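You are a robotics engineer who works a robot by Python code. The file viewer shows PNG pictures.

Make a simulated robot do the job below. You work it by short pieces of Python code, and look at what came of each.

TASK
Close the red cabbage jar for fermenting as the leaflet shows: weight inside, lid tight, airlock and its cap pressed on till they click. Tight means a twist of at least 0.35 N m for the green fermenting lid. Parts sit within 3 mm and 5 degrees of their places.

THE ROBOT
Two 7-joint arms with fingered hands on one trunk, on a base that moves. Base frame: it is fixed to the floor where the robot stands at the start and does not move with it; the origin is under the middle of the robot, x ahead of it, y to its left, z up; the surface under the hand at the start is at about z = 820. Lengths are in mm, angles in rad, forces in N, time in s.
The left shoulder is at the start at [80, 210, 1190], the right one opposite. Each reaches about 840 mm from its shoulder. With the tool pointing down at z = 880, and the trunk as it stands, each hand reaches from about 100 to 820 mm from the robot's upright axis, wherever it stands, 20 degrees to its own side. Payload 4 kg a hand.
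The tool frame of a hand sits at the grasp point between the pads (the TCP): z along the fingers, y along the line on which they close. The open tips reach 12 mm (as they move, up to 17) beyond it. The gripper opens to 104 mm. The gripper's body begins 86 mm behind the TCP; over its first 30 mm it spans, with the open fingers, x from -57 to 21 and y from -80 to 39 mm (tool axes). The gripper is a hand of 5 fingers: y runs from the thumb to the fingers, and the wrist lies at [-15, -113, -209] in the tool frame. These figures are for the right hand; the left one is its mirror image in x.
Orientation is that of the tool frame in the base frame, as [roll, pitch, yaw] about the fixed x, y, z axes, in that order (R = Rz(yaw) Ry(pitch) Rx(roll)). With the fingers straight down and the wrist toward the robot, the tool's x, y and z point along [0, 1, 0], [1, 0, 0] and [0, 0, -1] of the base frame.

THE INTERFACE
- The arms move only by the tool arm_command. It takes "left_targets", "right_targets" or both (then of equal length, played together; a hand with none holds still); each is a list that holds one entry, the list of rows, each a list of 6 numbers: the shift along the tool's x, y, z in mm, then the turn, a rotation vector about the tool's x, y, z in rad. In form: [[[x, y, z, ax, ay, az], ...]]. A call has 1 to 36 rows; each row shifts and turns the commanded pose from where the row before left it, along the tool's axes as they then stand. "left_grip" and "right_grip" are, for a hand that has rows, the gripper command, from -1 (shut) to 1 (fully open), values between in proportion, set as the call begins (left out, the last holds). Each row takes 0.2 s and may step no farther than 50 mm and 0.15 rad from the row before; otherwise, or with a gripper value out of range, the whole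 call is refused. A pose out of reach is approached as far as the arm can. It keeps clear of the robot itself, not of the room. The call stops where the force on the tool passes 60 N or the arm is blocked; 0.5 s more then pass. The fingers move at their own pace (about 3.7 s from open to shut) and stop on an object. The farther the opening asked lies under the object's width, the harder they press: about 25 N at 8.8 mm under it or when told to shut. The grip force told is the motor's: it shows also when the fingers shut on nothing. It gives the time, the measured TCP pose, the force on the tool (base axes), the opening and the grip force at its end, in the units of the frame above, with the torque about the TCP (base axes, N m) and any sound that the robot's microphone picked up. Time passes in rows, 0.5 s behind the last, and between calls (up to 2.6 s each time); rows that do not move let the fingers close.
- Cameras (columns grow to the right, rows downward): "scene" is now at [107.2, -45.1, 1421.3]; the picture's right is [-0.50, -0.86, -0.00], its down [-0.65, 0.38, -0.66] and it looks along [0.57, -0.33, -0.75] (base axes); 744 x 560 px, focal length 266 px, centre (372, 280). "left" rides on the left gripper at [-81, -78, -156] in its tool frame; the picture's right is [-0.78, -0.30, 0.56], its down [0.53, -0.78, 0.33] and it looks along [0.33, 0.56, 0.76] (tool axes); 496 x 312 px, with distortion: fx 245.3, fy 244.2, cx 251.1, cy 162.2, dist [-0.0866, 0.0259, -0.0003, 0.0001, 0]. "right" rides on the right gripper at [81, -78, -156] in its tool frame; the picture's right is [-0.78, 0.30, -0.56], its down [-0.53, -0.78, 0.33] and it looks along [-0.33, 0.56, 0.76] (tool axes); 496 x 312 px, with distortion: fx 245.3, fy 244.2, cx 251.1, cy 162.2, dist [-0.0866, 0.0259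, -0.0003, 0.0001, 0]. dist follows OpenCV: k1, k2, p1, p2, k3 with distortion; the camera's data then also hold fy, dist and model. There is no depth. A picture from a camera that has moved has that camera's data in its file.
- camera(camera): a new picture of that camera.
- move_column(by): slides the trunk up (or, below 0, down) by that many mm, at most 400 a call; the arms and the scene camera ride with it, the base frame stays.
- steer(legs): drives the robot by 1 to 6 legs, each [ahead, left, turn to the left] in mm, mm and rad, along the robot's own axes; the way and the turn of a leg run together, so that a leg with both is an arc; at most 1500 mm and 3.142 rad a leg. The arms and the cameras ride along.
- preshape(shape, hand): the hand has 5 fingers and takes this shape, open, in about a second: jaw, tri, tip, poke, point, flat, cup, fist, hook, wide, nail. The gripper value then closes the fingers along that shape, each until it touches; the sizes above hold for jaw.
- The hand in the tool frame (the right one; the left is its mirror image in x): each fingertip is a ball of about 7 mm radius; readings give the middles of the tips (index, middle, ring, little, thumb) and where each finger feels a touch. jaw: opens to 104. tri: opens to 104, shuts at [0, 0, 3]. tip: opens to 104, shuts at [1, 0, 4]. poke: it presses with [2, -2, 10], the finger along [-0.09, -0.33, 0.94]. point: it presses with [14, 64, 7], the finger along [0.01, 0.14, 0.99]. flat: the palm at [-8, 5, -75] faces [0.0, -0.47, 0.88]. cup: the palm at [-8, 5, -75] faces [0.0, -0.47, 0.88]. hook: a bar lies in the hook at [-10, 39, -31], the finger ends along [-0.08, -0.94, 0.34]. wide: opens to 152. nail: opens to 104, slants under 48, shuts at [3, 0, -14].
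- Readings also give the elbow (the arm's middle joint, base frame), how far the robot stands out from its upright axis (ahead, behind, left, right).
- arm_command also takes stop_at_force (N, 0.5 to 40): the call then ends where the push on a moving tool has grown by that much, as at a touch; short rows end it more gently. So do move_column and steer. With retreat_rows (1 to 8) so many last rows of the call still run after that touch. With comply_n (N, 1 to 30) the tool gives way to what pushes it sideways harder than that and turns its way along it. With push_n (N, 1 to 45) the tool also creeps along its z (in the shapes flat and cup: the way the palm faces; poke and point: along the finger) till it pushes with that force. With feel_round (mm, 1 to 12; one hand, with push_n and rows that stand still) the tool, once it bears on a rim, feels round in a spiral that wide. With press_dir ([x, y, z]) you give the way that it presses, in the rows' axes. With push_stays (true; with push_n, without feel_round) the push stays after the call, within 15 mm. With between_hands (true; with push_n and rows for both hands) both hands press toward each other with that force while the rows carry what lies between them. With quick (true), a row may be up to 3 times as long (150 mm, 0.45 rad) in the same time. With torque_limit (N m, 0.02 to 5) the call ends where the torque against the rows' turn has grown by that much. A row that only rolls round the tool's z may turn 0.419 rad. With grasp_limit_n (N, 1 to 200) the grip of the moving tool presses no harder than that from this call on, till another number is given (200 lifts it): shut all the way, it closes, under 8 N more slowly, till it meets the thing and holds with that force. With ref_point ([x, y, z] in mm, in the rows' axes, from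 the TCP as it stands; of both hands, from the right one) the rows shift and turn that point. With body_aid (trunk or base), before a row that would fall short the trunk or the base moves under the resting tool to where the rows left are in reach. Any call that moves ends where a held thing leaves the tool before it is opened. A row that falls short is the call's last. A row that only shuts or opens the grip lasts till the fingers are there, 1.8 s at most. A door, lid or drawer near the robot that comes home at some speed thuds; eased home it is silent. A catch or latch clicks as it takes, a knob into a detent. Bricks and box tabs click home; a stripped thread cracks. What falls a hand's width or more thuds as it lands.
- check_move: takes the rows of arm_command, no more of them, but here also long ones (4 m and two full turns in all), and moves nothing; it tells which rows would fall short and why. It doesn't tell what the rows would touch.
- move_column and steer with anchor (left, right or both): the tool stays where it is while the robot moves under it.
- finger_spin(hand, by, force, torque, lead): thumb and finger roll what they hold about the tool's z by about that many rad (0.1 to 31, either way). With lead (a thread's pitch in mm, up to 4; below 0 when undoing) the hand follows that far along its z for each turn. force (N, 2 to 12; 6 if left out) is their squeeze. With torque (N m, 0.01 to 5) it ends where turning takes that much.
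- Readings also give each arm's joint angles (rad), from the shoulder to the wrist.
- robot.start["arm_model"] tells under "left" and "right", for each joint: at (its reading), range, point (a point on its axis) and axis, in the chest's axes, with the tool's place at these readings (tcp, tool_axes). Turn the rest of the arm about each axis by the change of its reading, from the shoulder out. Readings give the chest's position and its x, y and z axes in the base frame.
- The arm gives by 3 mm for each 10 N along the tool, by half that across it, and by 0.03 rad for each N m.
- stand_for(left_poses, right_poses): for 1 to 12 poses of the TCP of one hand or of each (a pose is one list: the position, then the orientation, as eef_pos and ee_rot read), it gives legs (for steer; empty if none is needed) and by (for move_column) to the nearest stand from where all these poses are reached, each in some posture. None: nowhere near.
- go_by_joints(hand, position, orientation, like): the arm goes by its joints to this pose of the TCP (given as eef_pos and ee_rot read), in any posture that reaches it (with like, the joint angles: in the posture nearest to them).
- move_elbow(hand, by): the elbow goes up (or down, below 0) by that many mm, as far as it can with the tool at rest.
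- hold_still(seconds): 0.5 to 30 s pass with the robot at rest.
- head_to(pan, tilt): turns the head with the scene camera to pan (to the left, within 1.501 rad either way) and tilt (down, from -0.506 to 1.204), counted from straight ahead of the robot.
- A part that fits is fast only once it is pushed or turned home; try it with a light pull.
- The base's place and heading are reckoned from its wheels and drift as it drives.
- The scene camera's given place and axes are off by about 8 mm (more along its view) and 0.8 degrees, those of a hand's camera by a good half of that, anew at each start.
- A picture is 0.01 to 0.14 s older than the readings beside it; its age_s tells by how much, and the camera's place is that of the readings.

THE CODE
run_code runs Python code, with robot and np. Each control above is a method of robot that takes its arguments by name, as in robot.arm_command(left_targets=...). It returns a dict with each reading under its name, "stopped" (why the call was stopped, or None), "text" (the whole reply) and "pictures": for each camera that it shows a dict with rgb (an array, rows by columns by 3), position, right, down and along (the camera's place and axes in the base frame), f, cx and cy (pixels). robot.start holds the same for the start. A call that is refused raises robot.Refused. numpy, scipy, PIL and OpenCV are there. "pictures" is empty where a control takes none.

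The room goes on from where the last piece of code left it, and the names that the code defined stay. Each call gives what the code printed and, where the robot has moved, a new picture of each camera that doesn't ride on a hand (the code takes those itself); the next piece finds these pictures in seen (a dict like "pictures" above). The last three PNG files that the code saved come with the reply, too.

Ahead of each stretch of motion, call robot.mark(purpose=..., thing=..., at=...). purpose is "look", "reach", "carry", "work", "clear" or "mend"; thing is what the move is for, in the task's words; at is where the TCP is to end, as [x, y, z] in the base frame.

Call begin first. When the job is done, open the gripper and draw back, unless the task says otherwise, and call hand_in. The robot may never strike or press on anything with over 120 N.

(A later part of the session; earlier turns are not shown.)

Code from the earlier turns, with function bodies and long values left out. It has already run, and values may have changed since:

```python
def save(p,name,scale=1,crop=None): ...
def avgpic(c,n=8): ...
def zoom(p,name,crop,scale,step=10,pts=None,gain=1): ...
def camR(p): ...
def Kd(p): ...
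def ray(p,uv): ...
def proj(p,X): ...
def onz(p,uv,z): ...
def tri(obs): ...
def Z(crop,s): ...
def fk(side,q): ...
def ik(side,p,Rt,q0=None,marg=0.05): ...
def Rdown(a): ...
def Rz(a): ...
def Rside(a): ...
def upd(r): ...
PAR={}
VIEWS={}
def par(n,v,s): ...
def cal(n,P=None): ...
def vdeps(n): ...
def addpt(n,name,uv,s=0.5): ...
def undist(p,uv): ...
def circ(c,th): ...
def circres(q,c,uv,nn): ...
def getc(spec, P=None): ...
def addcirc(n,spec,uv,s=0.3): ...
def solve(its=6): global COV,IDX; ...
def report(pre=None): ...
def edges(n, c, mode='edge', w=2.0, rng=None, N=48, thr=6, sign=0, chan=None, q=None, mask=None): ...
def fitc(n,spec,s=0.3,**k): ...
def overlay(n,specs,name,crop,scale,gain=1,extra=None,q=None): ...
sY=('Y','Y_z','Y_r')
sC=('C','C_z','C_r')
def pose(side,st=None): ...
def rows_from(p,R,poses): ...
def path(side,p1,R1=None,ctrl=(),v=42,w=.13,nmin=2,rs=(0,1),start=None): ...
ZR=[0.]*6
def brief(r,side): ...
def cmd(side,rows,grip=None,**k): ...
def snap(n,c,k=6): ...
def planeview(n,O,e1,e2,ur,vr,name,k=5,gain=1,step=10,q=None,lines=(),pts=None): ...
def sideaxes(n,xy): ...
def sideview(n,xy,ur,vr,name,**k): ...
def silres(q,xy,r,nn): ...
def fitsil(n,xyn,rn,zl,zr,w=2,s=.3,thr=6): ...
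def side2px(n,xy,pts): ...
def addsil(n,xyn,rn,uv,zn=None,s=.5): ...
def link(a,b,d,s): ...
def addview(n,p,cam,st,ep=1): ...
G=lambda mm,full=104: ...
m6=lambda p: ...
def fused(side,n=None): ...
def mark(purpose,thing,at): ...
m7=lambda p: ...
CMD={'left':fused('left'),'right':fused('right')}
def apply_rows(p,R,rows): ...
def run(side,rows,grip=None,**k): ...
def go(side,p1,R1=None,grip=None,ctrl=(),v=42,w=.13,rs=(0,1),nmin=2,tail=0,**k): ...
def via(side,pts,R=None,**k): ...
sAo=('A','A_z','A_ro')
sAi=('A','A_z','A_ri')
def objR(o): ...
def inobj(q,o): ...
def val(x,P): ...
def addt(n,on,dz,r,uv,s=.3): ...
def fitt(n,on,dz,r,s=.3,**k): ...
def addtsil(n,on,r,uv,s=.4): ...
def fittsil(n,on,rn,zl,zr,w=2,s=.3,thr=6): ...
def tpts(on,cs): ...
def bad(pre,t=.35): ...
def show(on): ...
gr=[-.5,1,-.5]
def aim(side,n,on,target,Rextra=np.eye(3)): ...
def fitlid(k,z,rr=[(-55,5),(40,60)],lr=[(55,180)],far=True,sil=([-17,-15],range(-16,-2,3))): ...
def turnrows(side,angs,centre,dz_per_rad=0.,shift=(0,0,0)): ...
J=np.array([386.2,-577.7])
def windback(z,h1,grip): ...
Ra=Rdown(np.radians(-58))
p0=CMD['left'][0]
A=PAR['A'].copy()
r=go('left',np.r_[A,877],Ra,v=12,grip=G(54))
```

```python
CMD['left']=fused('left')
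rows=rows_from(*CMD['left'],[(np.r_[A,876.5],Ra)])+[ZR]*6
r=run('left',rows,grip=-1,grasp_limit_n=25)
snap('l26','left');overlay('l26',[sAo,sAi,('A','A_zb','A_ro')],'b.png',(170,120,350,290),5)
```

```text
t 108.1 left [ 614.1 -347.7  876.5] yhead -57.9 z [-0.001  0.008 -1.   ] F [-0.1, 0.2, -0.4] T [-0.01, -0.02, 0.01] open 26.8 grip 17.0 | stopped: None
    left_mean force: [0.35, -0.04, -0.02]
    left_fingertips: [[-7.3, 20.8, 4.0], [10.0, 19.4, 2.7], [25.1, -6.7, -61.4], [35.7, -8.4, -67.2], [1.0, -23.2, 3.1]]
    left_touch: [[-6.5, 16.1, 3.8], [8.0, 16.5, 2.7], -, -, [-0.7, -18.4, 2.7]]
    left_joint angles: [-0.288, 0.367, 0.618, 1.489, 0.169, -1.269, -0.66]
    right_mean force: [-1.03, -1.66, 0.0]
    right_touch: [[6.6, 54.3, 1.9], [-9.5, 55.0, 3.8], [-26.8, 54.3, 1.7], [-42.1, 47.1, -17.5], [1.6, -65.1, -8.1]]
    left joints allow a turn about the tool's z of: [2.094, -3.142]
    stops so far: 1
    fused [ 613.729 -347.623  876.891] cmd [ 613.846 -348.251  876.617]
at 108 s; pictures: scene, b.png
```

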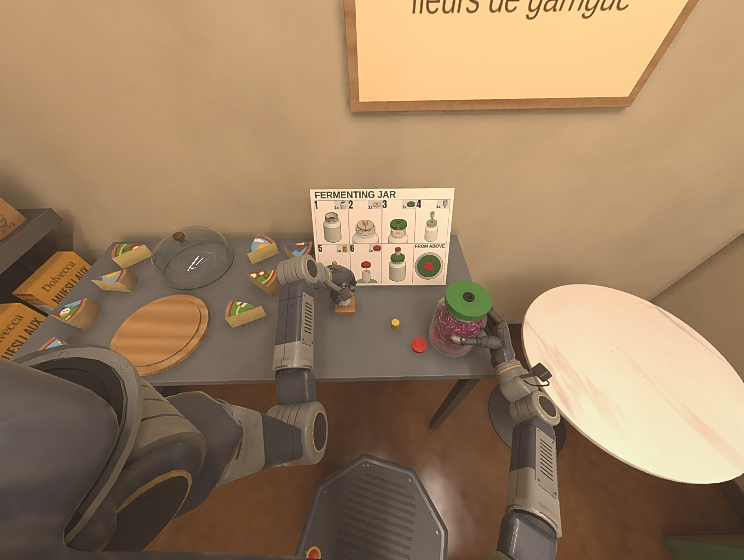

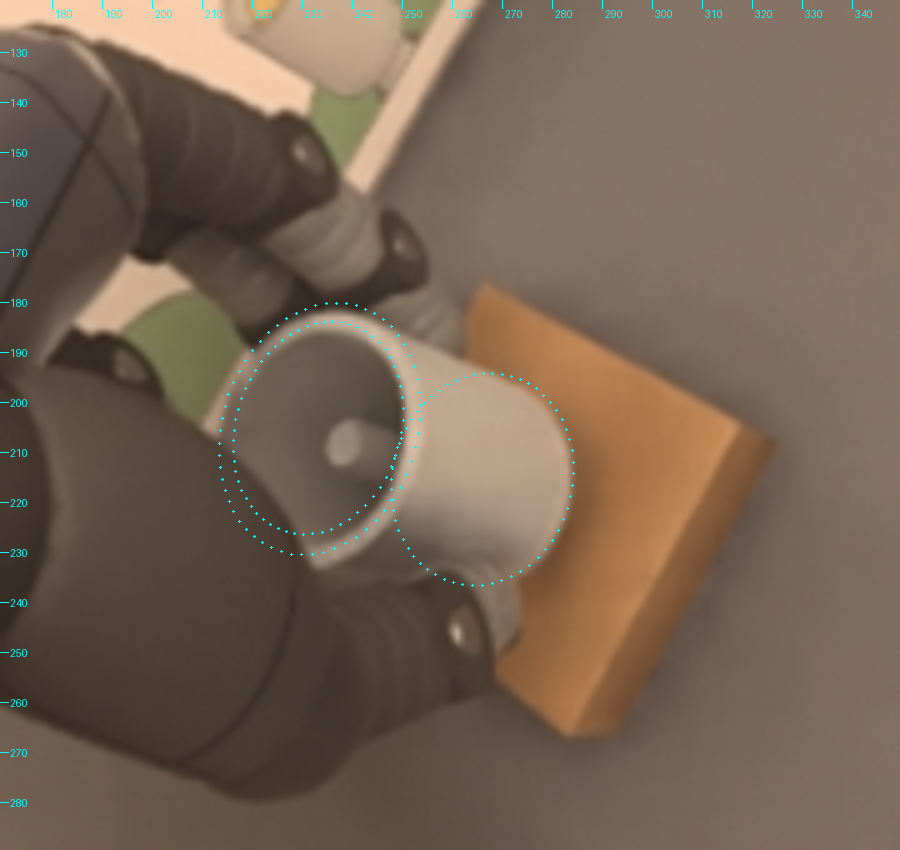

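```python
J=np.array([386.3,-577.2]);p0=CMD['left'][0]
mark('carry','airlock',np.r_[J,1072])
r=via('left',[p0+[0,0,z] for z in(4,11,20,31,42)])
snap('l27','left');snap('r27','right');snap('s27','scene')
zoom(VIEWS['l27']['p'],'b.png',(170,120,370,300),5)
zoom(VIEWS['s27']['p'],'a.png',(300,250,390,330),8)
```

```text
t 109.4 left [ 613.8 -346.5  920.5] yhead -57.9 z [-0.001  0.009 -1.   ] F [0.4, -1.2, -0.4] T [-0.03, 0.01, -0.02] open 27.4 grip 17.0 | stopped: None
    left_fingertips: [[-10.0, 19.7, 3.9], [9.1, 20.2, 2.5], [25.3, -4.8, -66.1], [37.0, -4.6, -70.6], [1.0, -23.2, 3.1]]
    left_touch: [[-8.6, 16.1, 4.3], [7.8, 14.7, 3.5], -, -, [-1.4, -17.5, 3.2]]
    left_joint angles: [-0.274, 0.422, 0.599, 1.578, 0.133, -1.403, -0.63]
    right_touch: [[7.1, 53.6, 1.7], [-10.1, 54.1, 4.3], [-27.2, 54.0, 1.7], [-42.8, 46.5, -17.6], [1.2, -65.2, -7.0]]
    left joints allow a turn about the tool's z of: [2.618, -3.316]
    stops so far: 1
    fused [ 612.998 -347.599  920.62 ] cmd [ 613.591 -348.055  919.218]
at 109 s; pictures: scene, b.png, a.png
```

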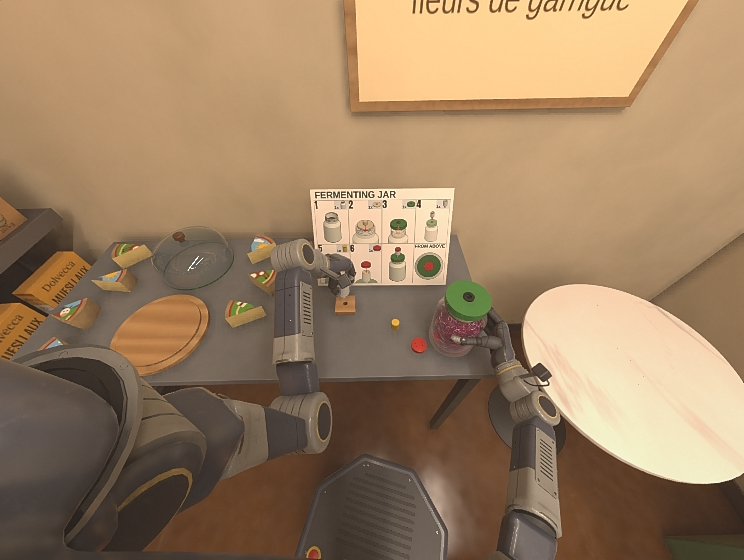

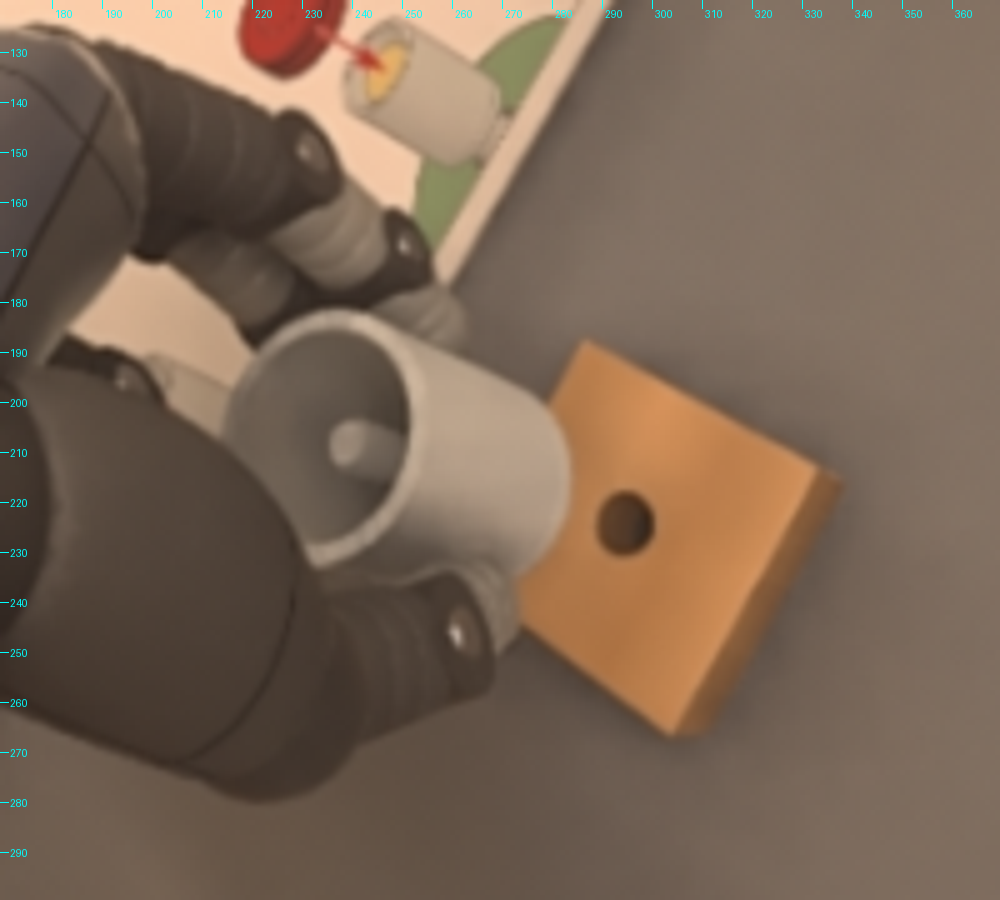

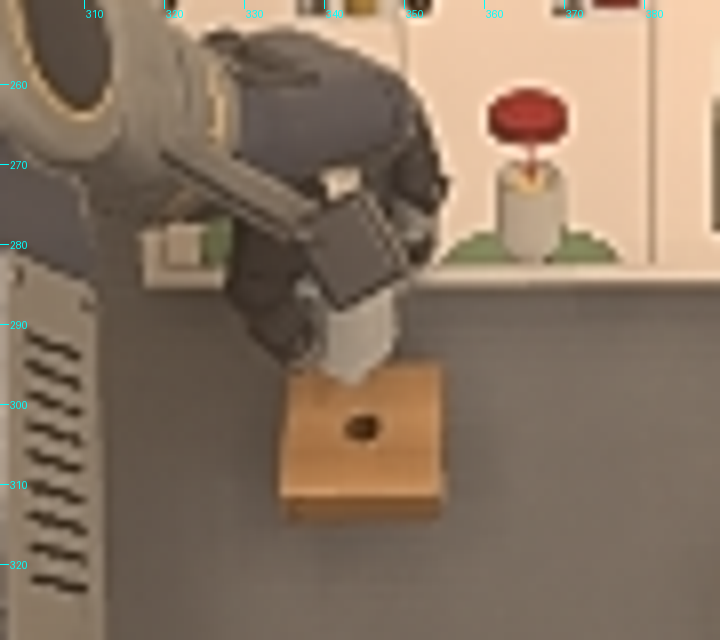

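```python
Rj=Rdown(np.radians(-90));p0=CMD['left'][0]
r=go('left',np.r_[J,1094],Rj,ctrl=[p0+[0,0,170],np.r_[J,1140]+[25,25,0]],v=36)
snap('l28','left');snap('r28','right');snap('s28','scene')
p,R=fused('left')
overlay('l28',[np.r_[J,1013,51],np.r_[J,1017,12.8],np.r_[p[:2],p[2]+24,18]],'b.png',(190,140,350,290),6)
sideview('r28',J,(-70,70),(980,1130),'a.png',k=6)
```

```text
t 113.3 left [ 386.2 -576.6 1094.1] yhead -90.1 z [-0.005 -0.001 -1.   ] F [0.1, -0.2, -0.9] T [0.02, 0.01, -0.02] open 26.6 grip 17.5 | stopped: None
    left_fingertips: [[-7.5, 20.5, 3.4], [9.2, 20.3, 4.1], [25.1, -4.9, -64.9], [37.0, -4.6, -70.6], [-1.2, -22.6, 3.1]]
    left_touch: [[-7.3, 16.3, 4.2], [8.4, 14.6, 5.0], -, -, [-1.2, -18.4, 3.9]]
    left_joint angles: [-0.695, 0.913, 0.291, 1.424, 0.019, -1.712, -0.405]
    right_touch: [[7.2, 53.8, 1.2], [-11.3, 55.4, 4.0], [-26.9, 54.1, 1.9], [-43.0, 47.3, -17.8], [1.2, -65.9, -4.4]]
    left joints allow a turn about the tool's z of: [1.571, -2.269]
    stops so far: 1
    fused [ 386.012 -576.993 1093.249] cmd [ 386.213 -577.138 1093.775]
r28 right [ 0.041 -0.999  0.   ] fwd [0.999 0.041 0.   ] D 188.4 cam [ 198.093 -584.98  1008.919]
at 113 s; pictures: scene, b.png, a.png
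```

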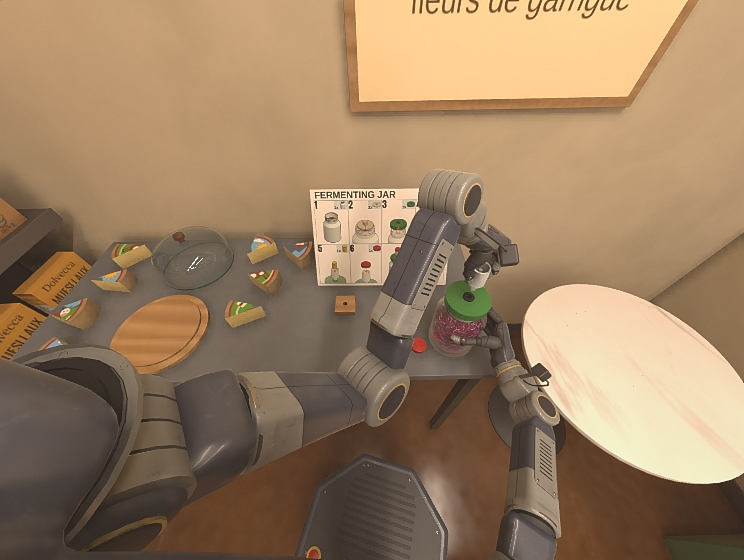

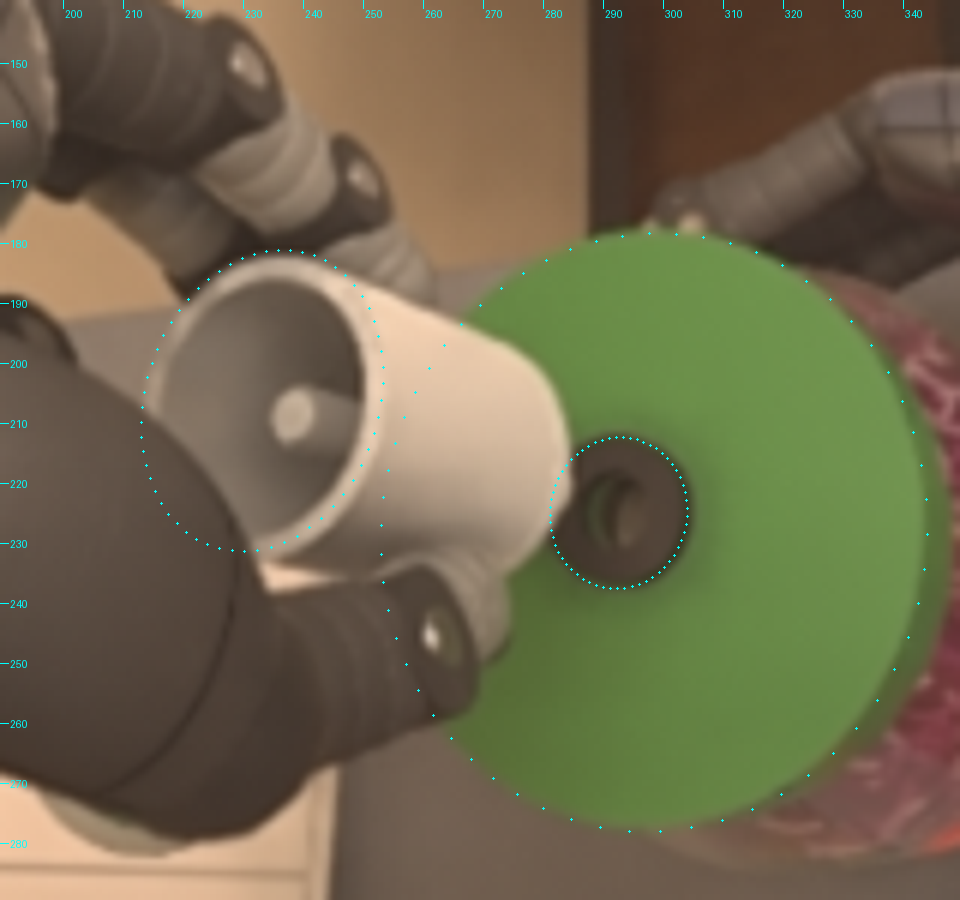

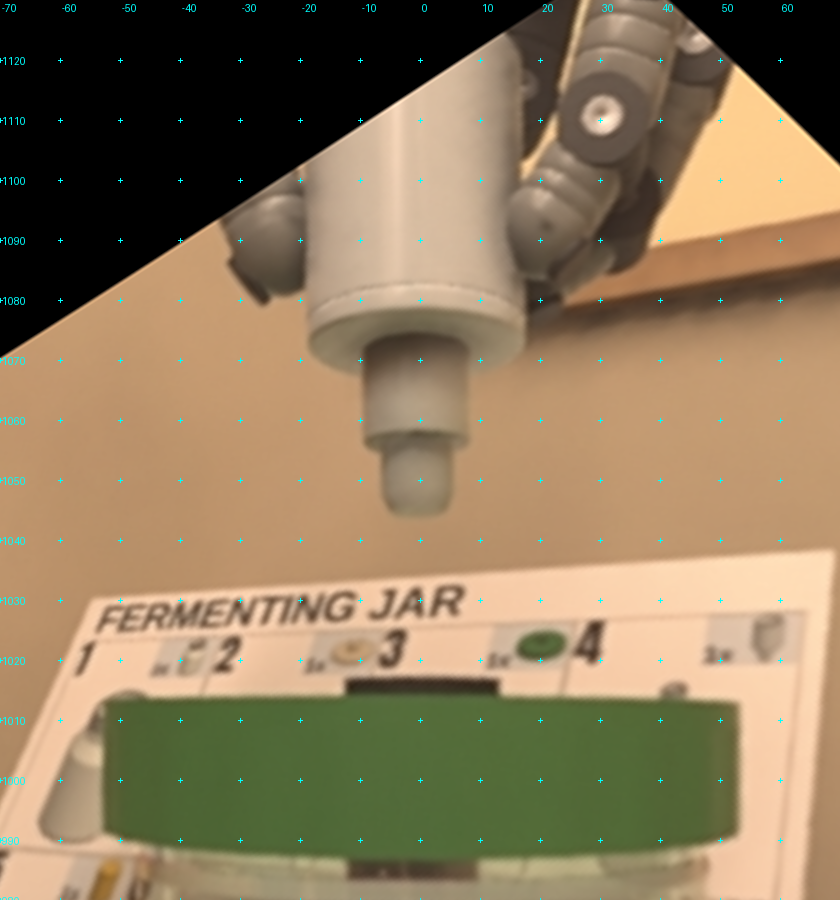

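```python
p,R=fused('left','l28')
par('A28',[p[0],p[1],p[2]+24.3,0,0],[3,3,1,.04,.04]);par('A_h',[-45.7],1.5);par('A_rc',[9],.5);par('A_rs',[6],.5);par('A_hc',[-61],2)
par('LF',[*J,1013,0,0],[3,3,3,.003,.003])
def fitair(k,on,zl=range(-44,-37,2),zr=range(-16,0,3)):
    for it in range(3):
        w=3 if it==0 else 1.5
        fittsil('r'+k,on,'A_ro',zl,zr,w=w);fittsil('r'+k,on,'A_rc',[-59,-57,-55,-53,-51],[-59,-57,-55,-53,-51],w=w)
        fitt('r'+k,on,'A_h','A_ro',w=w,rng=[(90,140),(220,270)],thr=5)
        fitt('l'+k,on,0,'A_ri',w=w,sign=-1,rng=[(-75,170)],thr=8);fitt('l'+k,on,0,'A_ro',w=w,sign=1,rng=[(90,140)],thr=8)
        fitt('l'+k,on,'A_h','A_ro',w=w,rng=[(10,80),(-55,-25)]);fittsil('l'+k,on,'A_ro',range(-42,-4,4),range(-42,-4,4),w=w,thr=25)
        solve(3)
    show(on);bad(k)
for it in range(2):
    fittsil('r28','LF','Lid_r',range(-17,-2,3),range(-17,-2,3));fittsil('r28','LF','G_r',[2,2.5],[2,2.5]);fitt('r28','LF',4,'G_r',rng=[(-50,50)],sign=0,w=1.5);fitt('r28','LF',0,'Lid_r',rng=[(-55,-20),(20,55)],chan=gr)
    fitt('l28','LF',0,'Lid_r',chan=gr,sign=1,rng=[(60,135),(-125,-70)]);fitt('l28','LF',4,'G_r',chan=gr,sign=-1,rng=[(90,140),(220,270)]);fitt('l28','LF',0,'G_r',chan=gr,sign=-1,rng=[(-80,80)])
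    fitair('28','A28');fittsil('r28','A28','A_rs',[-69,-67,-65,-63],[-69,-67,-65,-63])
solve(3);show('A28');show('LF');report(('A_',));print(p,'tip',PAR['A28'][:3]+objR(PAR['A28'])@[0,0,-73])
cs=[(0,'A_ro'),(0,'A_ri'),('A_h','A_ro'),(-61,9),(-73,4)]
overlay('l28',[],'b.png',(200,160,320,260),8,extra=np.vstack([tpts('A28',cs),tpts('LF',[(4,'G_r'),(4,6.5)])]))
overlay('r28',[],'a.png',(0,30,150,170),7,extra=np.vstack([tpts('A28',cs),tpts('LF',[(4,'G_r')])]))
```

```text
A28 [ 385.9 -575.9 1117.1] tilt deg [-0.74  0.41] +- [0.511 0.491 0.584 0.002 0.004]
[]
A28 [ 385.9 -575.9 1117.1] tilt deg [-0.78  0.39] +- [0.51  0.491 0.584 0.002 0.004]
[]
A28 [ 385.9 -575.9 1117.1] tilt deg [-0.79  0.39] +- [0.51  0.491 0.584 0.002 0.004]
LF [ 386.4 -577.6 1013. ] tilt deg [ 0.08 -0.04] +- [0.496 0.487 0.624 0.002 0.002]
A_z [900.7] +- [0.6]
A_rm [16.8] +- [0.1]
A_ro [18.1] +- [0.1]
A_ri [15.3] +- [0.1]
A_zb [855.3] +- [0.9]
A_h [-44.6] +- [0.3]
A_rc [8.8] +- [0.1]
A_rs [6.0] +- [0.1]
A_hc [-61.0] +- [2.0]
[ 386.006 -576.996 1093.248] tip [ 385.428 -576.877 1044.074]
at 113 s; pictures: b.png, a.png
```

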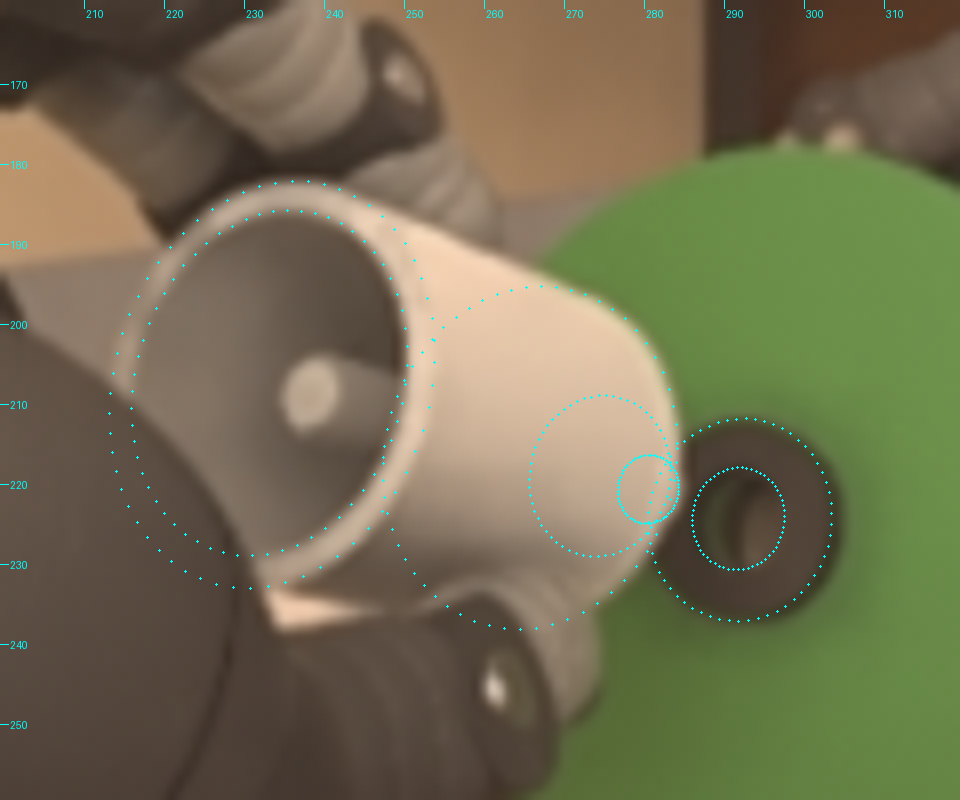

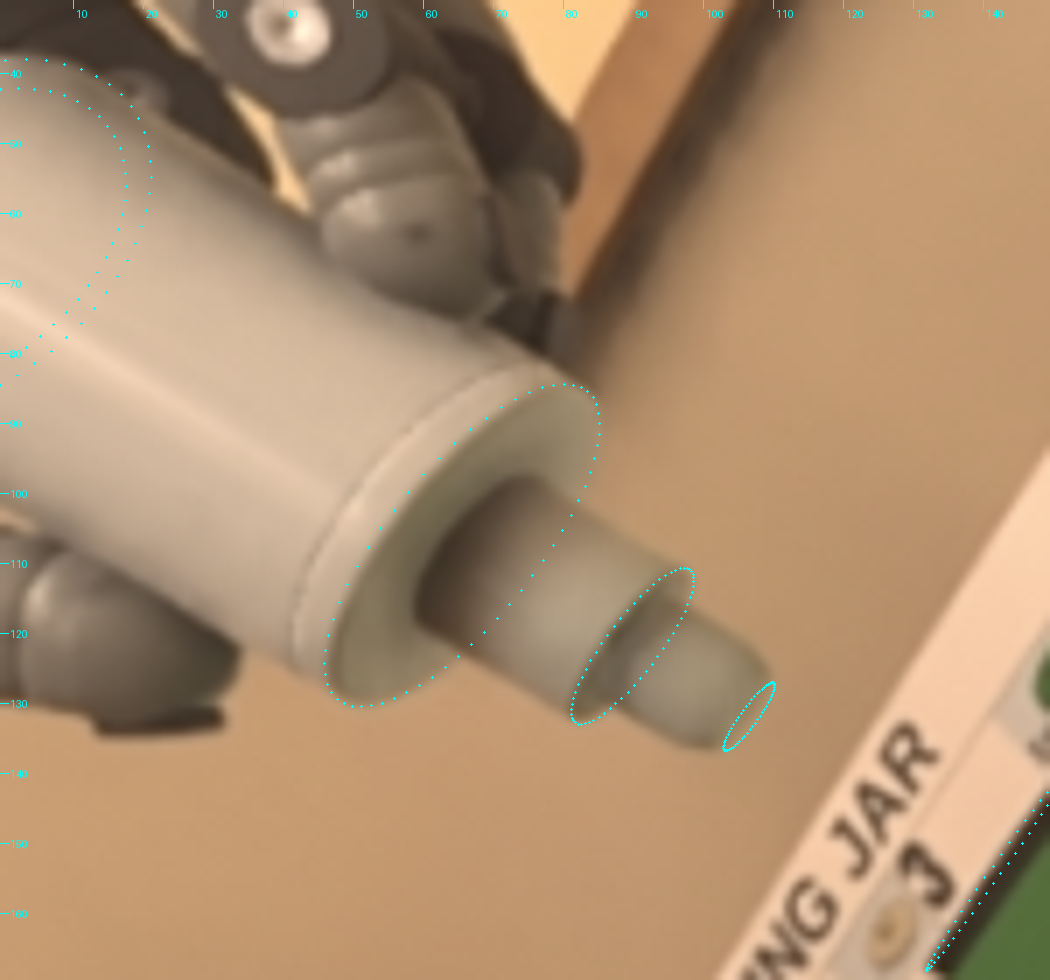

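```python
J=PAR['LF'][:2].copy()
pt,Rt=aim('left','l28','A28',np.r_[J,1092]);print(pt)
r=go('left',pt,Rt,v=9,w=.03)
snap('l29','left');snap('r29','right')
def fitLF(k,lr=[(60,120),(-110,-70)]):
    for it in range(2):
        fittsil('r'+k,'LF','Lid_r',range(-17,-2,3),range(-17,-2,3),w=2.5);fitt('r'+k,'LF',0,'Lid_r',rng=[(-55,-20),(20,55)],chan=gr,w=2.5)
        fitt('l'+k,'LF',0,'Lid_r',chan=gr,sign=1,rng=lr);fitt('l'+k,'LF','L_h','Lid_r',chan=gr,sign=1,rng=[(-45,45)]);solve(3)
fitLF('29');par('A29',[*J,1092,0,0],[3,3,2,.04,.04]);fitair('29','A29');show('LF')
print('tip',PAR['A29'][:3]+objR(PAR['A29'])@[0,0,-73])
sideview('r29',J,(-45,45),(1000,1100),'a.png',k=9)
```

```text
[ 386.655 -578.412 1068.17 ]
t 114.4 left [ 387.4 -578.6 1065.9] yhead -90.0 z [-0.001  0.012 -1.   ] F [0.7, -0.1, 0.0] T [0.0, -0.02, 0.0] open 26.6 grip 17.8 | stopped: None
    left_fingertips: [[-8.3, 20.3, 4.1], [9.2, 20.3, 4.1], [25.1, -4.9, -64.9], [37.0, -4.6, -70.6], [-0.3, -22.9, 2.8]]
    left_touch: [[-5.9, 16.4, 3.6], [8.3, 14.9, 3.9], -, -, [-1.3, -18.0, 3.0]]
    left_joint angles: [-0.695, 0.86, 0.291, 1.405, 0.026, -1.653, -0.41]
    right_touch: [[6.9, 54.0, 1.3], [-11.1, 55.0, 4.1], [-27.2, 53.7, 2.1], [-42.8, 46.6, -17.2], [1.2, -66.2, -5.7]]
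    left joints allow a turn about the tool's z of: [1.571, -2.443]
    stops so far: 1
    fused [ 387.615 -578.566 1066.594] cmd [ 386.943 -578.458 1067.697]
A29 [ 387.4 -578.  1090.8] tilt deg [-0.26  0.43] +- [0.415 0.389 0.53  0.002 0.004]
[(('r29', 'A29', 'sil', 'A_ro'), 0.46)]
LF [ 386.6 -577.5 1012.9] tilt deg [ 0.09 -0.08] +- [0.381 0.377 0.554 0.001 0.002]
tip [ 386.829 -578.281 1017.81 ]
r29 right [ 0.04  -0.999  0.   ] fwd [0.999 0.04  0.   ] D 188.1 cam [ 198.495 -585.179 1009.226]
at 114 s; pictures: scene, a.png
```

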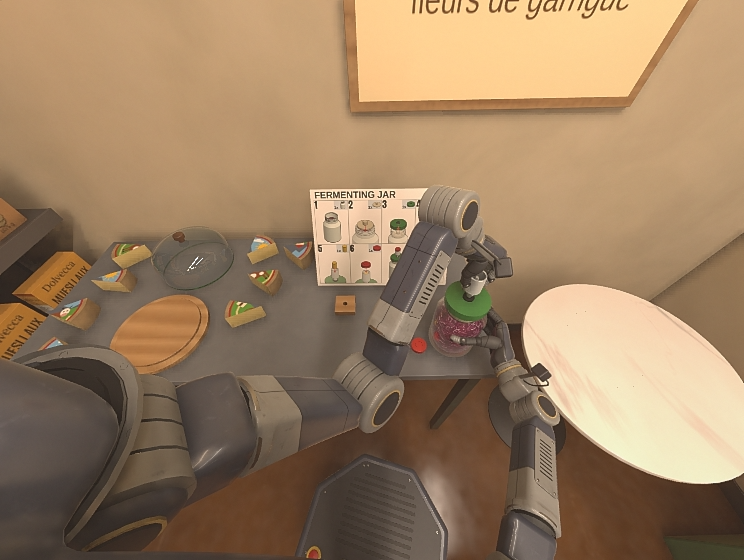

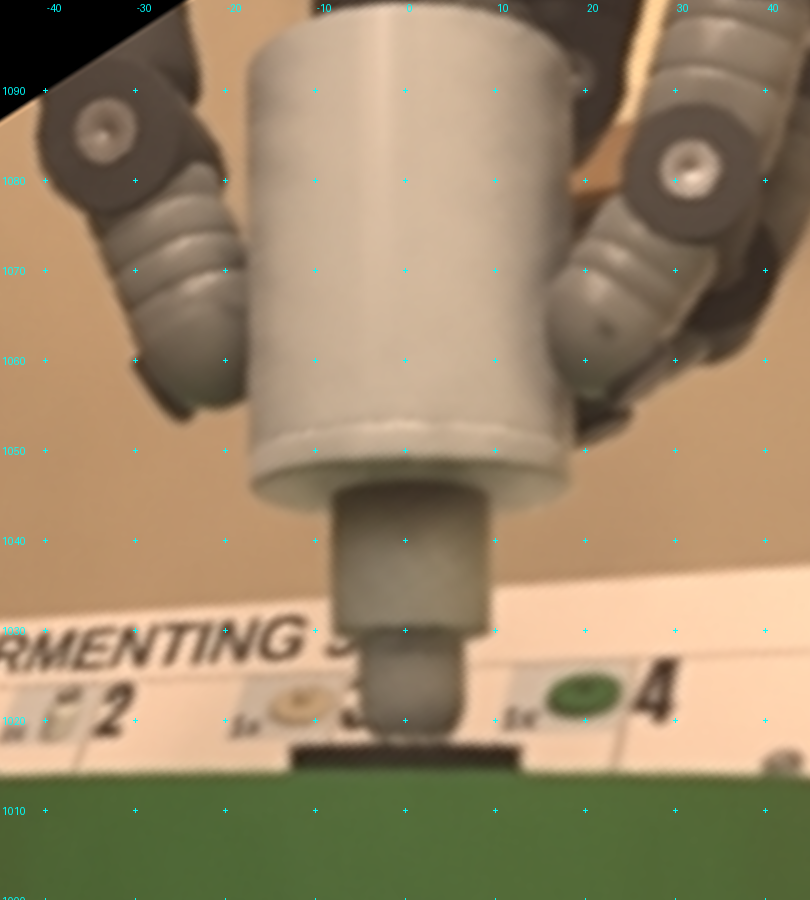

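```python
p0=CMD['left'][0];mark('work','airlock',np.r_[p0[:2],1053.5])
r=via('left',[p0+[-.3,.6,-d] for d in np.arange(1.5,17,1.5)],stop_at_force=6)
snap('l30','left');snap('r30','right')
sideview('r30',J,(-45,45),(1000,1100),'a.png',k=9)
zoom(VIEWS['l30']['p'],'b.png',(200,160,320,260),8)
```

```text
t 117.1 left [ 386.8 -578.7 1053.5] yhead -89.9 z [ 0.003  0.017 -1.   ] F [0.4, -1.1, 3.1] T [0.03, -0.01, 0.02] open 26.9 grip 24.9 | stopped: None
    left_fingertips: [[-8.3, 20.3, 4.1], [9.8, 19.0, 2.8], [25.1, -4.9, -64.9], [37.0, -4.6, -70.6], [-0.3, -22.9, 2.8]]
    left_touch: [[-7.1, 15.4, 4.0], [6.7, 15.6, 4.0], -, -, [-0.8, -17.9, 3.6]]
    left_joint angles: [-0.698, 0.836, 0.29, 1.4, 0.026, -1.627, -0.412]
    right_touch: [[7.0, 53.8, 2.0], [-11.9, 55.4, 3.5], [-26.7, 54.2, 2.4], [-42.5, 47.3, -19.0], [1.4, -66.1, -6.0]]
    left joints allow a turn about the tool's z of: [1.571, -2.443]
    heard: snap
    stops so far: 1
    fused [ 386.907 -578.183 1053.495] cmd [ 386.722 -577.956 1051.887]
r30 right [ 0.04  -0.999  0.   ] fwd [0.999 0.04  0.   ] D 188.3 cam [ 198.256 -585.085 1008.972]
at 117 s; pictures: scene, a.png, b.png
```

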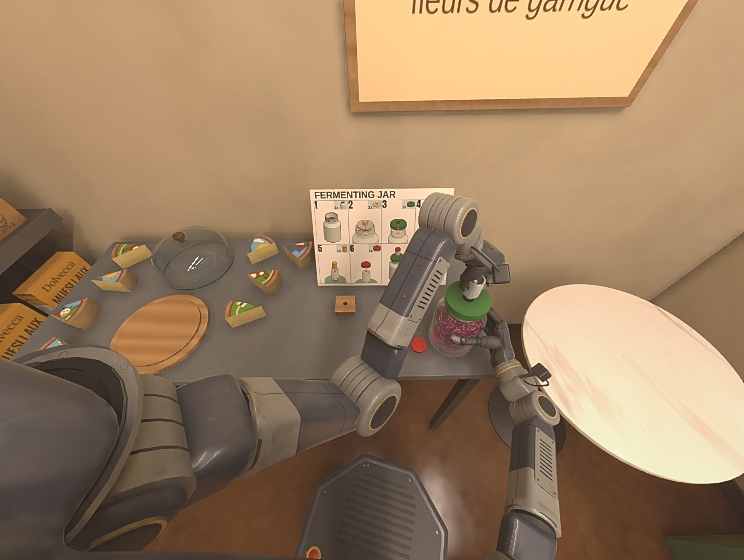

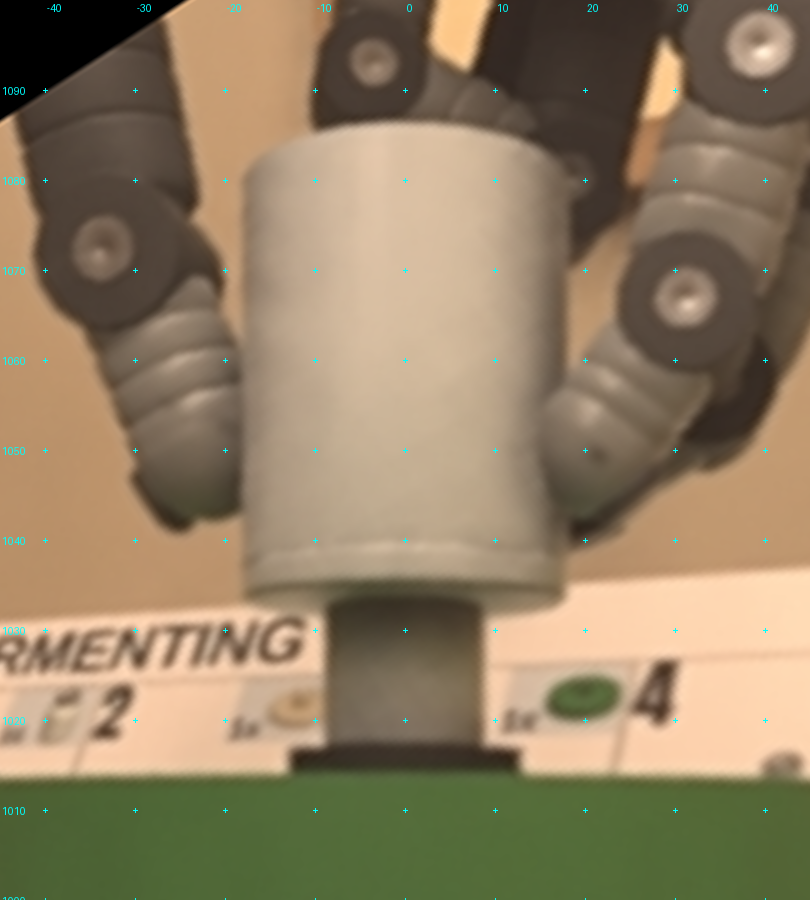

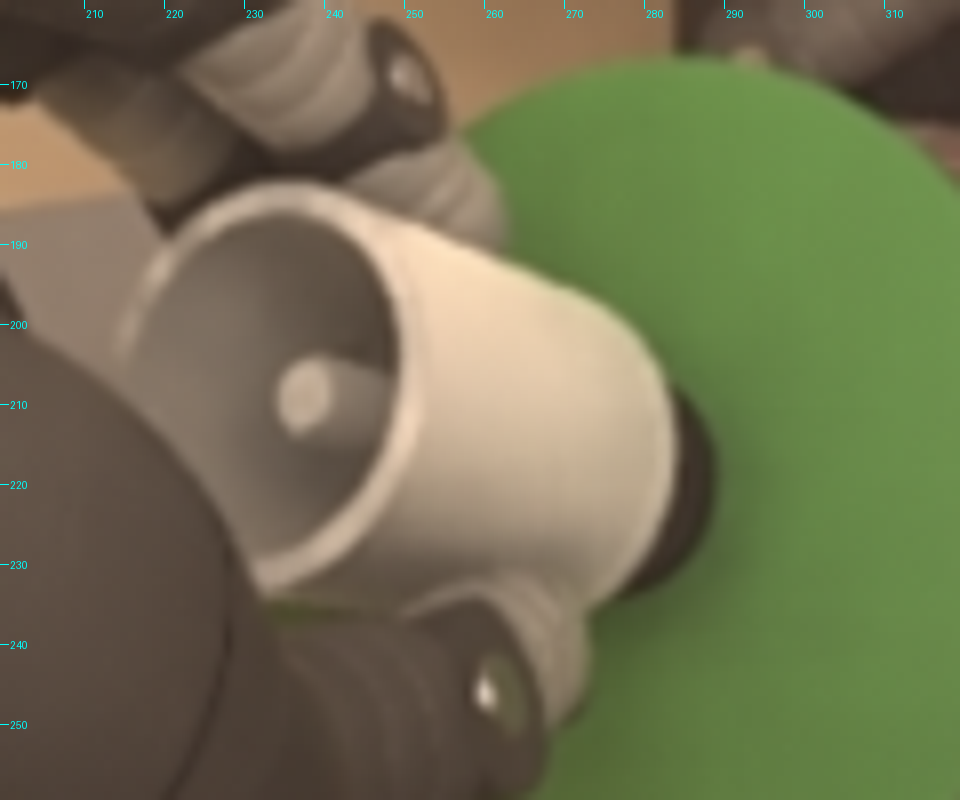

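```python
p0=CMD['left'][0]
r=via('left',[p0+[0,0,d] for d in(1.1,2.2,2.2,2.2,2.2)])
snap('r31','right')
sideview('r31',J,(-45,45),(1000,1100),'a.png',k=9)
```

```text
t 118.4 left [ 386.9 -578.2 1053.6] yhead -89.9 z [ 0.001  0.02  -1.   ] F [-0.1, -2.5, 0.4] T [0.01, 0.03, 0.02] open 25.8 grip 25.0 | stopped: None
    left_mean force: [0.09, -2.57, 0.4]
    left_fingertips: [[-8.8, 20.2, 4.0], [8.5, 20.2, 3.7], [25.1, -4.9, -64.9], [37.0, -4.6, -70.6], [0.2, -22.0, 2.8]]
    left_touch: [[-8.2, 16.7, 4.5], [8.3, 15.8, 4.1], -, -, [-1.0, -17.5, 1.3]]
    left_joint angles: [-0.696, 0.836, 0.29, 1.403, 0.026, -1.632, -0.412]
    right_mean force: [-0.23, 0.88, -0.03]
    right_touch: [[6.7, 53.8, 3.4], [-10.4, 54.9, 5.7], [-26.9, 53.4, 1.9], [-42.5, 47.5, -17.9], [0.7, -65.9, -5.2]]
    left joints allow a turn about the tool's z of: [1.571, -2.443]
    stops so far: 1
    fused [ 387.042 -577.537 1053.648] cmd [ 386.818 -577.83  1053.955]
r31 right [ 0.04  -0.999  0.   ] fwd [0.999 0.04  0.   ] D 188.3 cam [ 198.258 -585.182 1008.97 ]
at 118 s; pictures: scene, a.png
```

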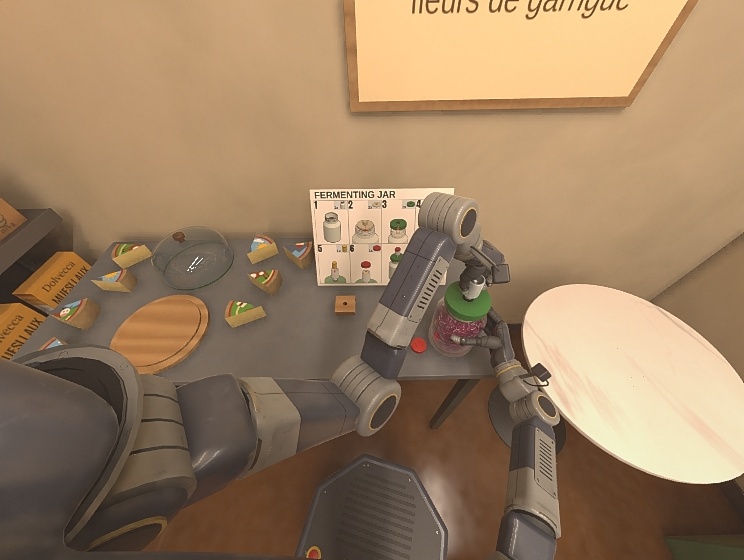

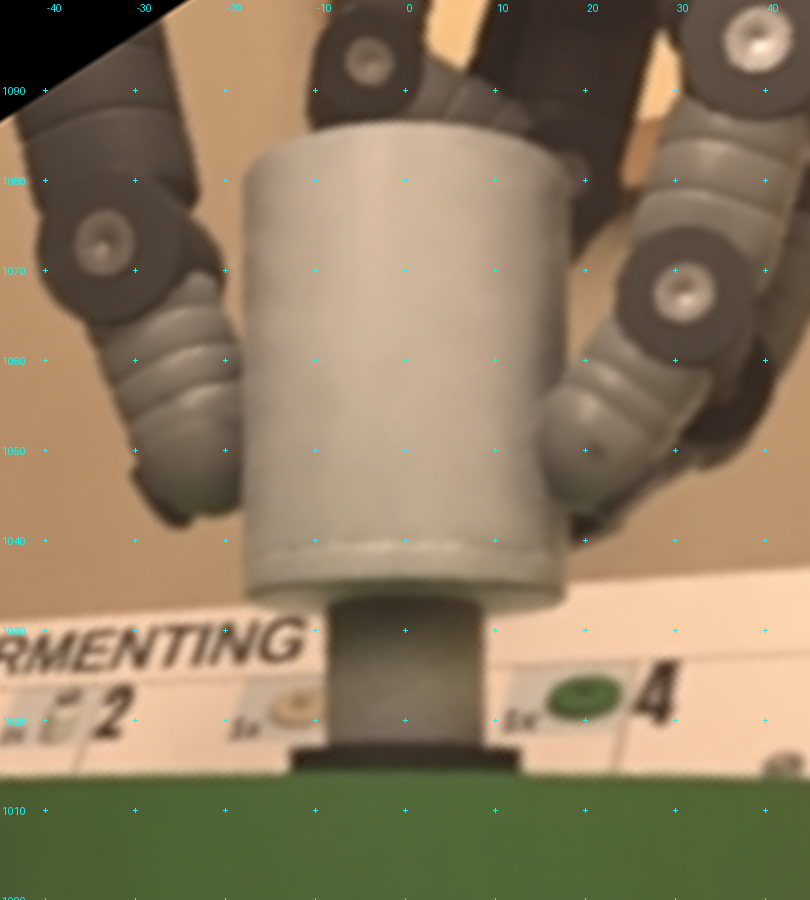

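```python
p0=CMD['left'][0]
r=via('left',[p0+[0,-.4,d] for d in(1.,1.9,1.9,1.9,1.9)])
snap('r32','right')
sideview('r32',J,(-45,45),(1000,1100),'a.png',k=9)
```

```text
t 119.5 left [ 386.8 -578.4 1053.9] yhead -89.9 z [ 0.001  0.022 -1.   ] F [-0.7, -0.9, -3.0] T [0.03, -0.03, 0.06] open 24.9 grip 25.1 | stopped: None
    left_mean force: [0.36, -0.93, -2.59]
    left_fingertips: [[-8.8, 20.2, 4.0], [8.5, 20.2, 3.7], [25.1, -4.9, -64.9], [37.0, -4.6, -70.6], [0.2, -22.0, 2.8]]
    left_touch: [[-7.4, 15.9, 4.4], [7.1, 15.7, 4.3], -, -, [-1.6, -17.8, 2.6]]
    left_joint angles: [-0.696, 0.838, 0.288, 1.401, 0.026, -1.632, -0.41]
    right_mean force: [-1.2, 0.53, -0.32]
    right_touch: [[6.9, 54.5, 1.7], [-10.1, 55.0, 4.4], [-27.5, 54.2, 2.1], [-43.0, 46.7, -17.9], [0.3, -66.7, -5.7]]
    left joints allow a turn about the tool's z of: [1.571, -2.443]
    stops so far: 1
    fused [ 387.038 -578.047 1054.365] cmd [ 386.884 -578.175 1055.408]
r32 right [ 0.04  -0.999  0.   ] fwd [0.999 0.04  0.   ] D 188.3 cam [ 198.257 -585.183 1008.972]
at 120 s; pictures: scene, a.png
```

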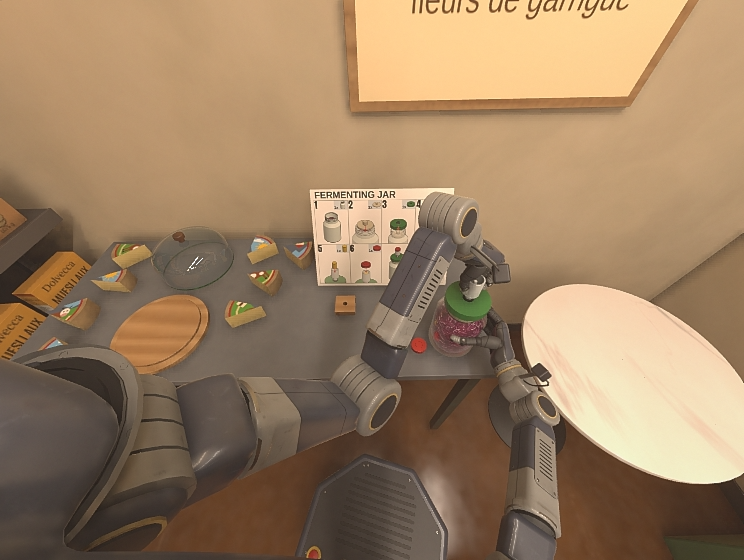

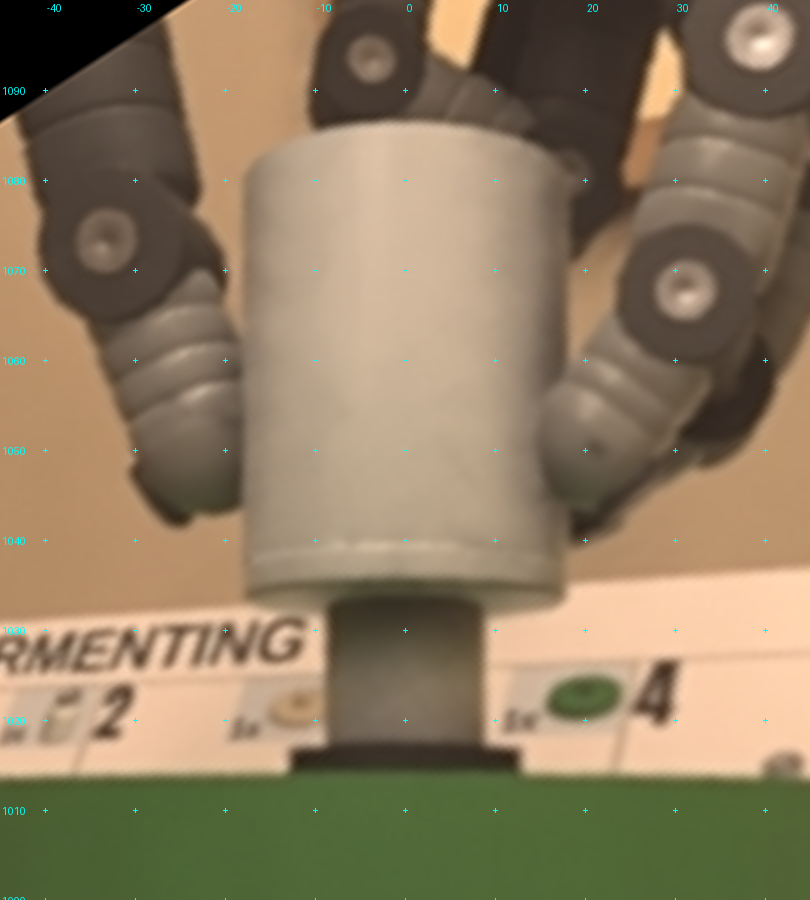

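```python
def handsph(op):
    h=op/2+7;d=(op-36)/2
    S=[(-9,h,4,9),(9,h,4,9),(0,-h,3,9),(-8,31+.7*d,-13,9),(9,34+.7*d,-7,9),(-8,38+.4*d,-35,10),(10,48+.3*d,-29,10),(0,-34-.6*d,-18,11),(0,-40,-50,15),(-5,-35,-80,22),
       (25,15,-35,10),(28,-8,-47,10),(42,10,-48,10),(45,-8,-58,10),(-8,26,-80,15),(12,28,-80,14),(30,24,-82,14),(46,18,-86,13),(0,-10,-110,24),(35,-10,-110,24),(15,-45,-135,42),(15,-85,-175,42),(15,-113,-209,55),
       (-86,-86,-168,34),(-50,-88,-172,16)]
    return np.array(S,float)
def clearance(rows,op,start=None,top=1082):
    p,R=start or CMD['left'];S=handsph(op);pr,Rr_=pose('right');SR=handsph(130);SR[:,0]*=-1;XR=SR[:,:3]@Rr_.T+pr;out=[]
    for row in rows:
        p,R=apply_rows(p,R,[row]);X=S[:,:3]@R.T+p;rad=np.linalg.norm(X[:,:2]-J,axis=1);ds=[]
        for r0,z1 in((62,950),(52,1013),(19,top)):
            a=rad-r0;b=X[:,2]-z1;ds.append((np.where((a<0)&(b<0),np.maximum(a,b),np.hypot(np.maximum(a,0),np.maximum(b,0)))-S[:,3]).min())
        dr=(np.linalg.norm(X[:,None]-XR[None],axis=2)-S[:,3:4]-SR[None,:,3]).min()
        out.append([*p,*ds,dr])
    return np.array(out).round()
print(onz(cal('l28'),Z((200,160),8)(311,396),1110),PAR['A28'])
Y=PAR['Y'].copy();Ry=Rdown(np.radians(-78));p0=CMD['left'][0]
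cY=[p0+[0,0,70],p0+[0,0,130],np.r_[Y,1180],np.r_[Y,1060]+[5,8,0]]
rows=path('left',np.r_[Y,878],Ry,cY,v=32,rs=(.15,.9),start=CMD['left']);print(clearance(rows,50))
```

```text
[ 386.157 -575.666 1110.   ] [ 386.029 -575.744 1117.226   -0.014    0.005]
[[ 387. -578. 1066.  102.   39.    4.  109.]
 [ 388. -577. 1087.  123.   60.    5.  129.]
 [ 392. -571. 1117.  153.   90.   22.  159.]
 [ 405. -554. 1139.  176.  113.   44.  186.]
 [ 423. -530. 1146.  182.  119.   52.  200.]
 [ 441. -506. 1137.  174.  111.   57.  201.]
 [ 456. -487. 1118.  156.   97.   65.  190.]
 [ 467. -472. 1093.  136.   83.   77.  175.]
 [ 475. -462. 1064.  114.   71.   85.  159.]
 [ 480. -455. 1034.   93.   67.   92.  144.]
 [ 482. -451. 1003.   76.   69.   98.  132.]
 [ 484. -449.  972.   65.   68.  101.  123.]
 [ 484. -449.  941.   63.   69.  102.  119.]
 [ 484. -450.  909.   59.   69.  102.  119.]
 [ 484. -450.  888.   58.   68.  101.  118.]
 [ 483. -451.  878.   58.   68.  101.  116.]]
at 120 s; pictures: none, as the robot has not moved
```

```python
mark('clear','airlock',p0+[0,0,60])
r=run('left',[[0,0,1.5,0,0,0]]+[ZR]*4,grip=G(50))
if r['left_opening']>44:
    mark('reach','yellow bell of the airlock',np.r_[Y,848.7])
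    r=go('left',np.r_[Y,878],Ry,ctrl=cY,v=32,rs=(.15,.9))
snap('l33','left');snap('r33','right');snap('s33','scene')
overlay('l33',[sY,('Y','tab','Y_r'),sC],'b.png',(170,40,496,290),3.5)
sideview('r33',J,(-60,60),(980,1100),'a.png',k=7)
```

```text
t 121.0 left [ 386.6 -576.3 1055.1] yhead -90.1 z [ 0.001  0.02  -1.   ] F [-0.8, 0.0, 0.2] T [0.0, 0.02, 0.03] open 49.9 grip 0.1 | stopped: None
    left_mean force: [-0.05, -0.08, -0.01]
    left_fingertips: [[-8.9, 31.7, 3.8], [8.2, 32.1, 3.0], [24.2, -5.5, -56.8], [36.7, -8.7, -61.7], [-0.3, -33.9, 3.8]]
    left_joint angles: [-0.696, 0.838, 0.288, 1.4, 0.026, -1.632, -0.412]
    right_mean force: [-0.59, 0.35, 0.05]
    right_touch: [[6.8, 53.8, 2.2], [-9.8, 55.5, 4.1], [-27.1, 53.9, 2.2], [-43.9, 46.3, -18.0], [0.9, -65.6, -4.7]]
    left joints allow a turn about the tool's z of: [1.571, -2.443]
    stops so far: 1
    fused [ 386.863 -577.591 1054.995] cmd [ 386.88  -577.982 1054.234]
t 124.7 left [ 483.6 -450.1  879.6] yhead -78.1 z [-0.002  0.003 -1.   ] F [-0.6, 0.3, 0.3] T [-0.04, 0.0, 0.0] open 50.0 grip 0.1 | stopped: None
    left_fingertips: [[-8.9, 31.7, 3.8], [8.2, 32.1, 3.0], [25.5, -7.7, -56.2], [36.7, -8.7, -61.7], [-0.3, -33.9, 3.8]]
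    left_joint angles: [-0.567, 0.323, 0.489, 1.524, 0.199, -1.267, -0.595]
    right_touch: [[7.5, 54.0, 1.6], [-10.5, 55.1, 3.9], [-26.8, 53.5, 1.9], [-42.6, 47.2, -17.9], [0.6, -65.9, -4.8]]
    left joints allow a turn about the tool's z of: [2.443, -3.316]
    stops so far: 1
    fused [ 483.274 -451.363  879.386] cmd [ 483.316 -450.917  878.416]
r33 right [ 0.04  -0.999  0.   ] fwd [0.999 0.04  0.   ] D 188.3 cam [ 198.255 -585.087 1009.074]
at 125 s; pictures: scene, b.png, a.png
```

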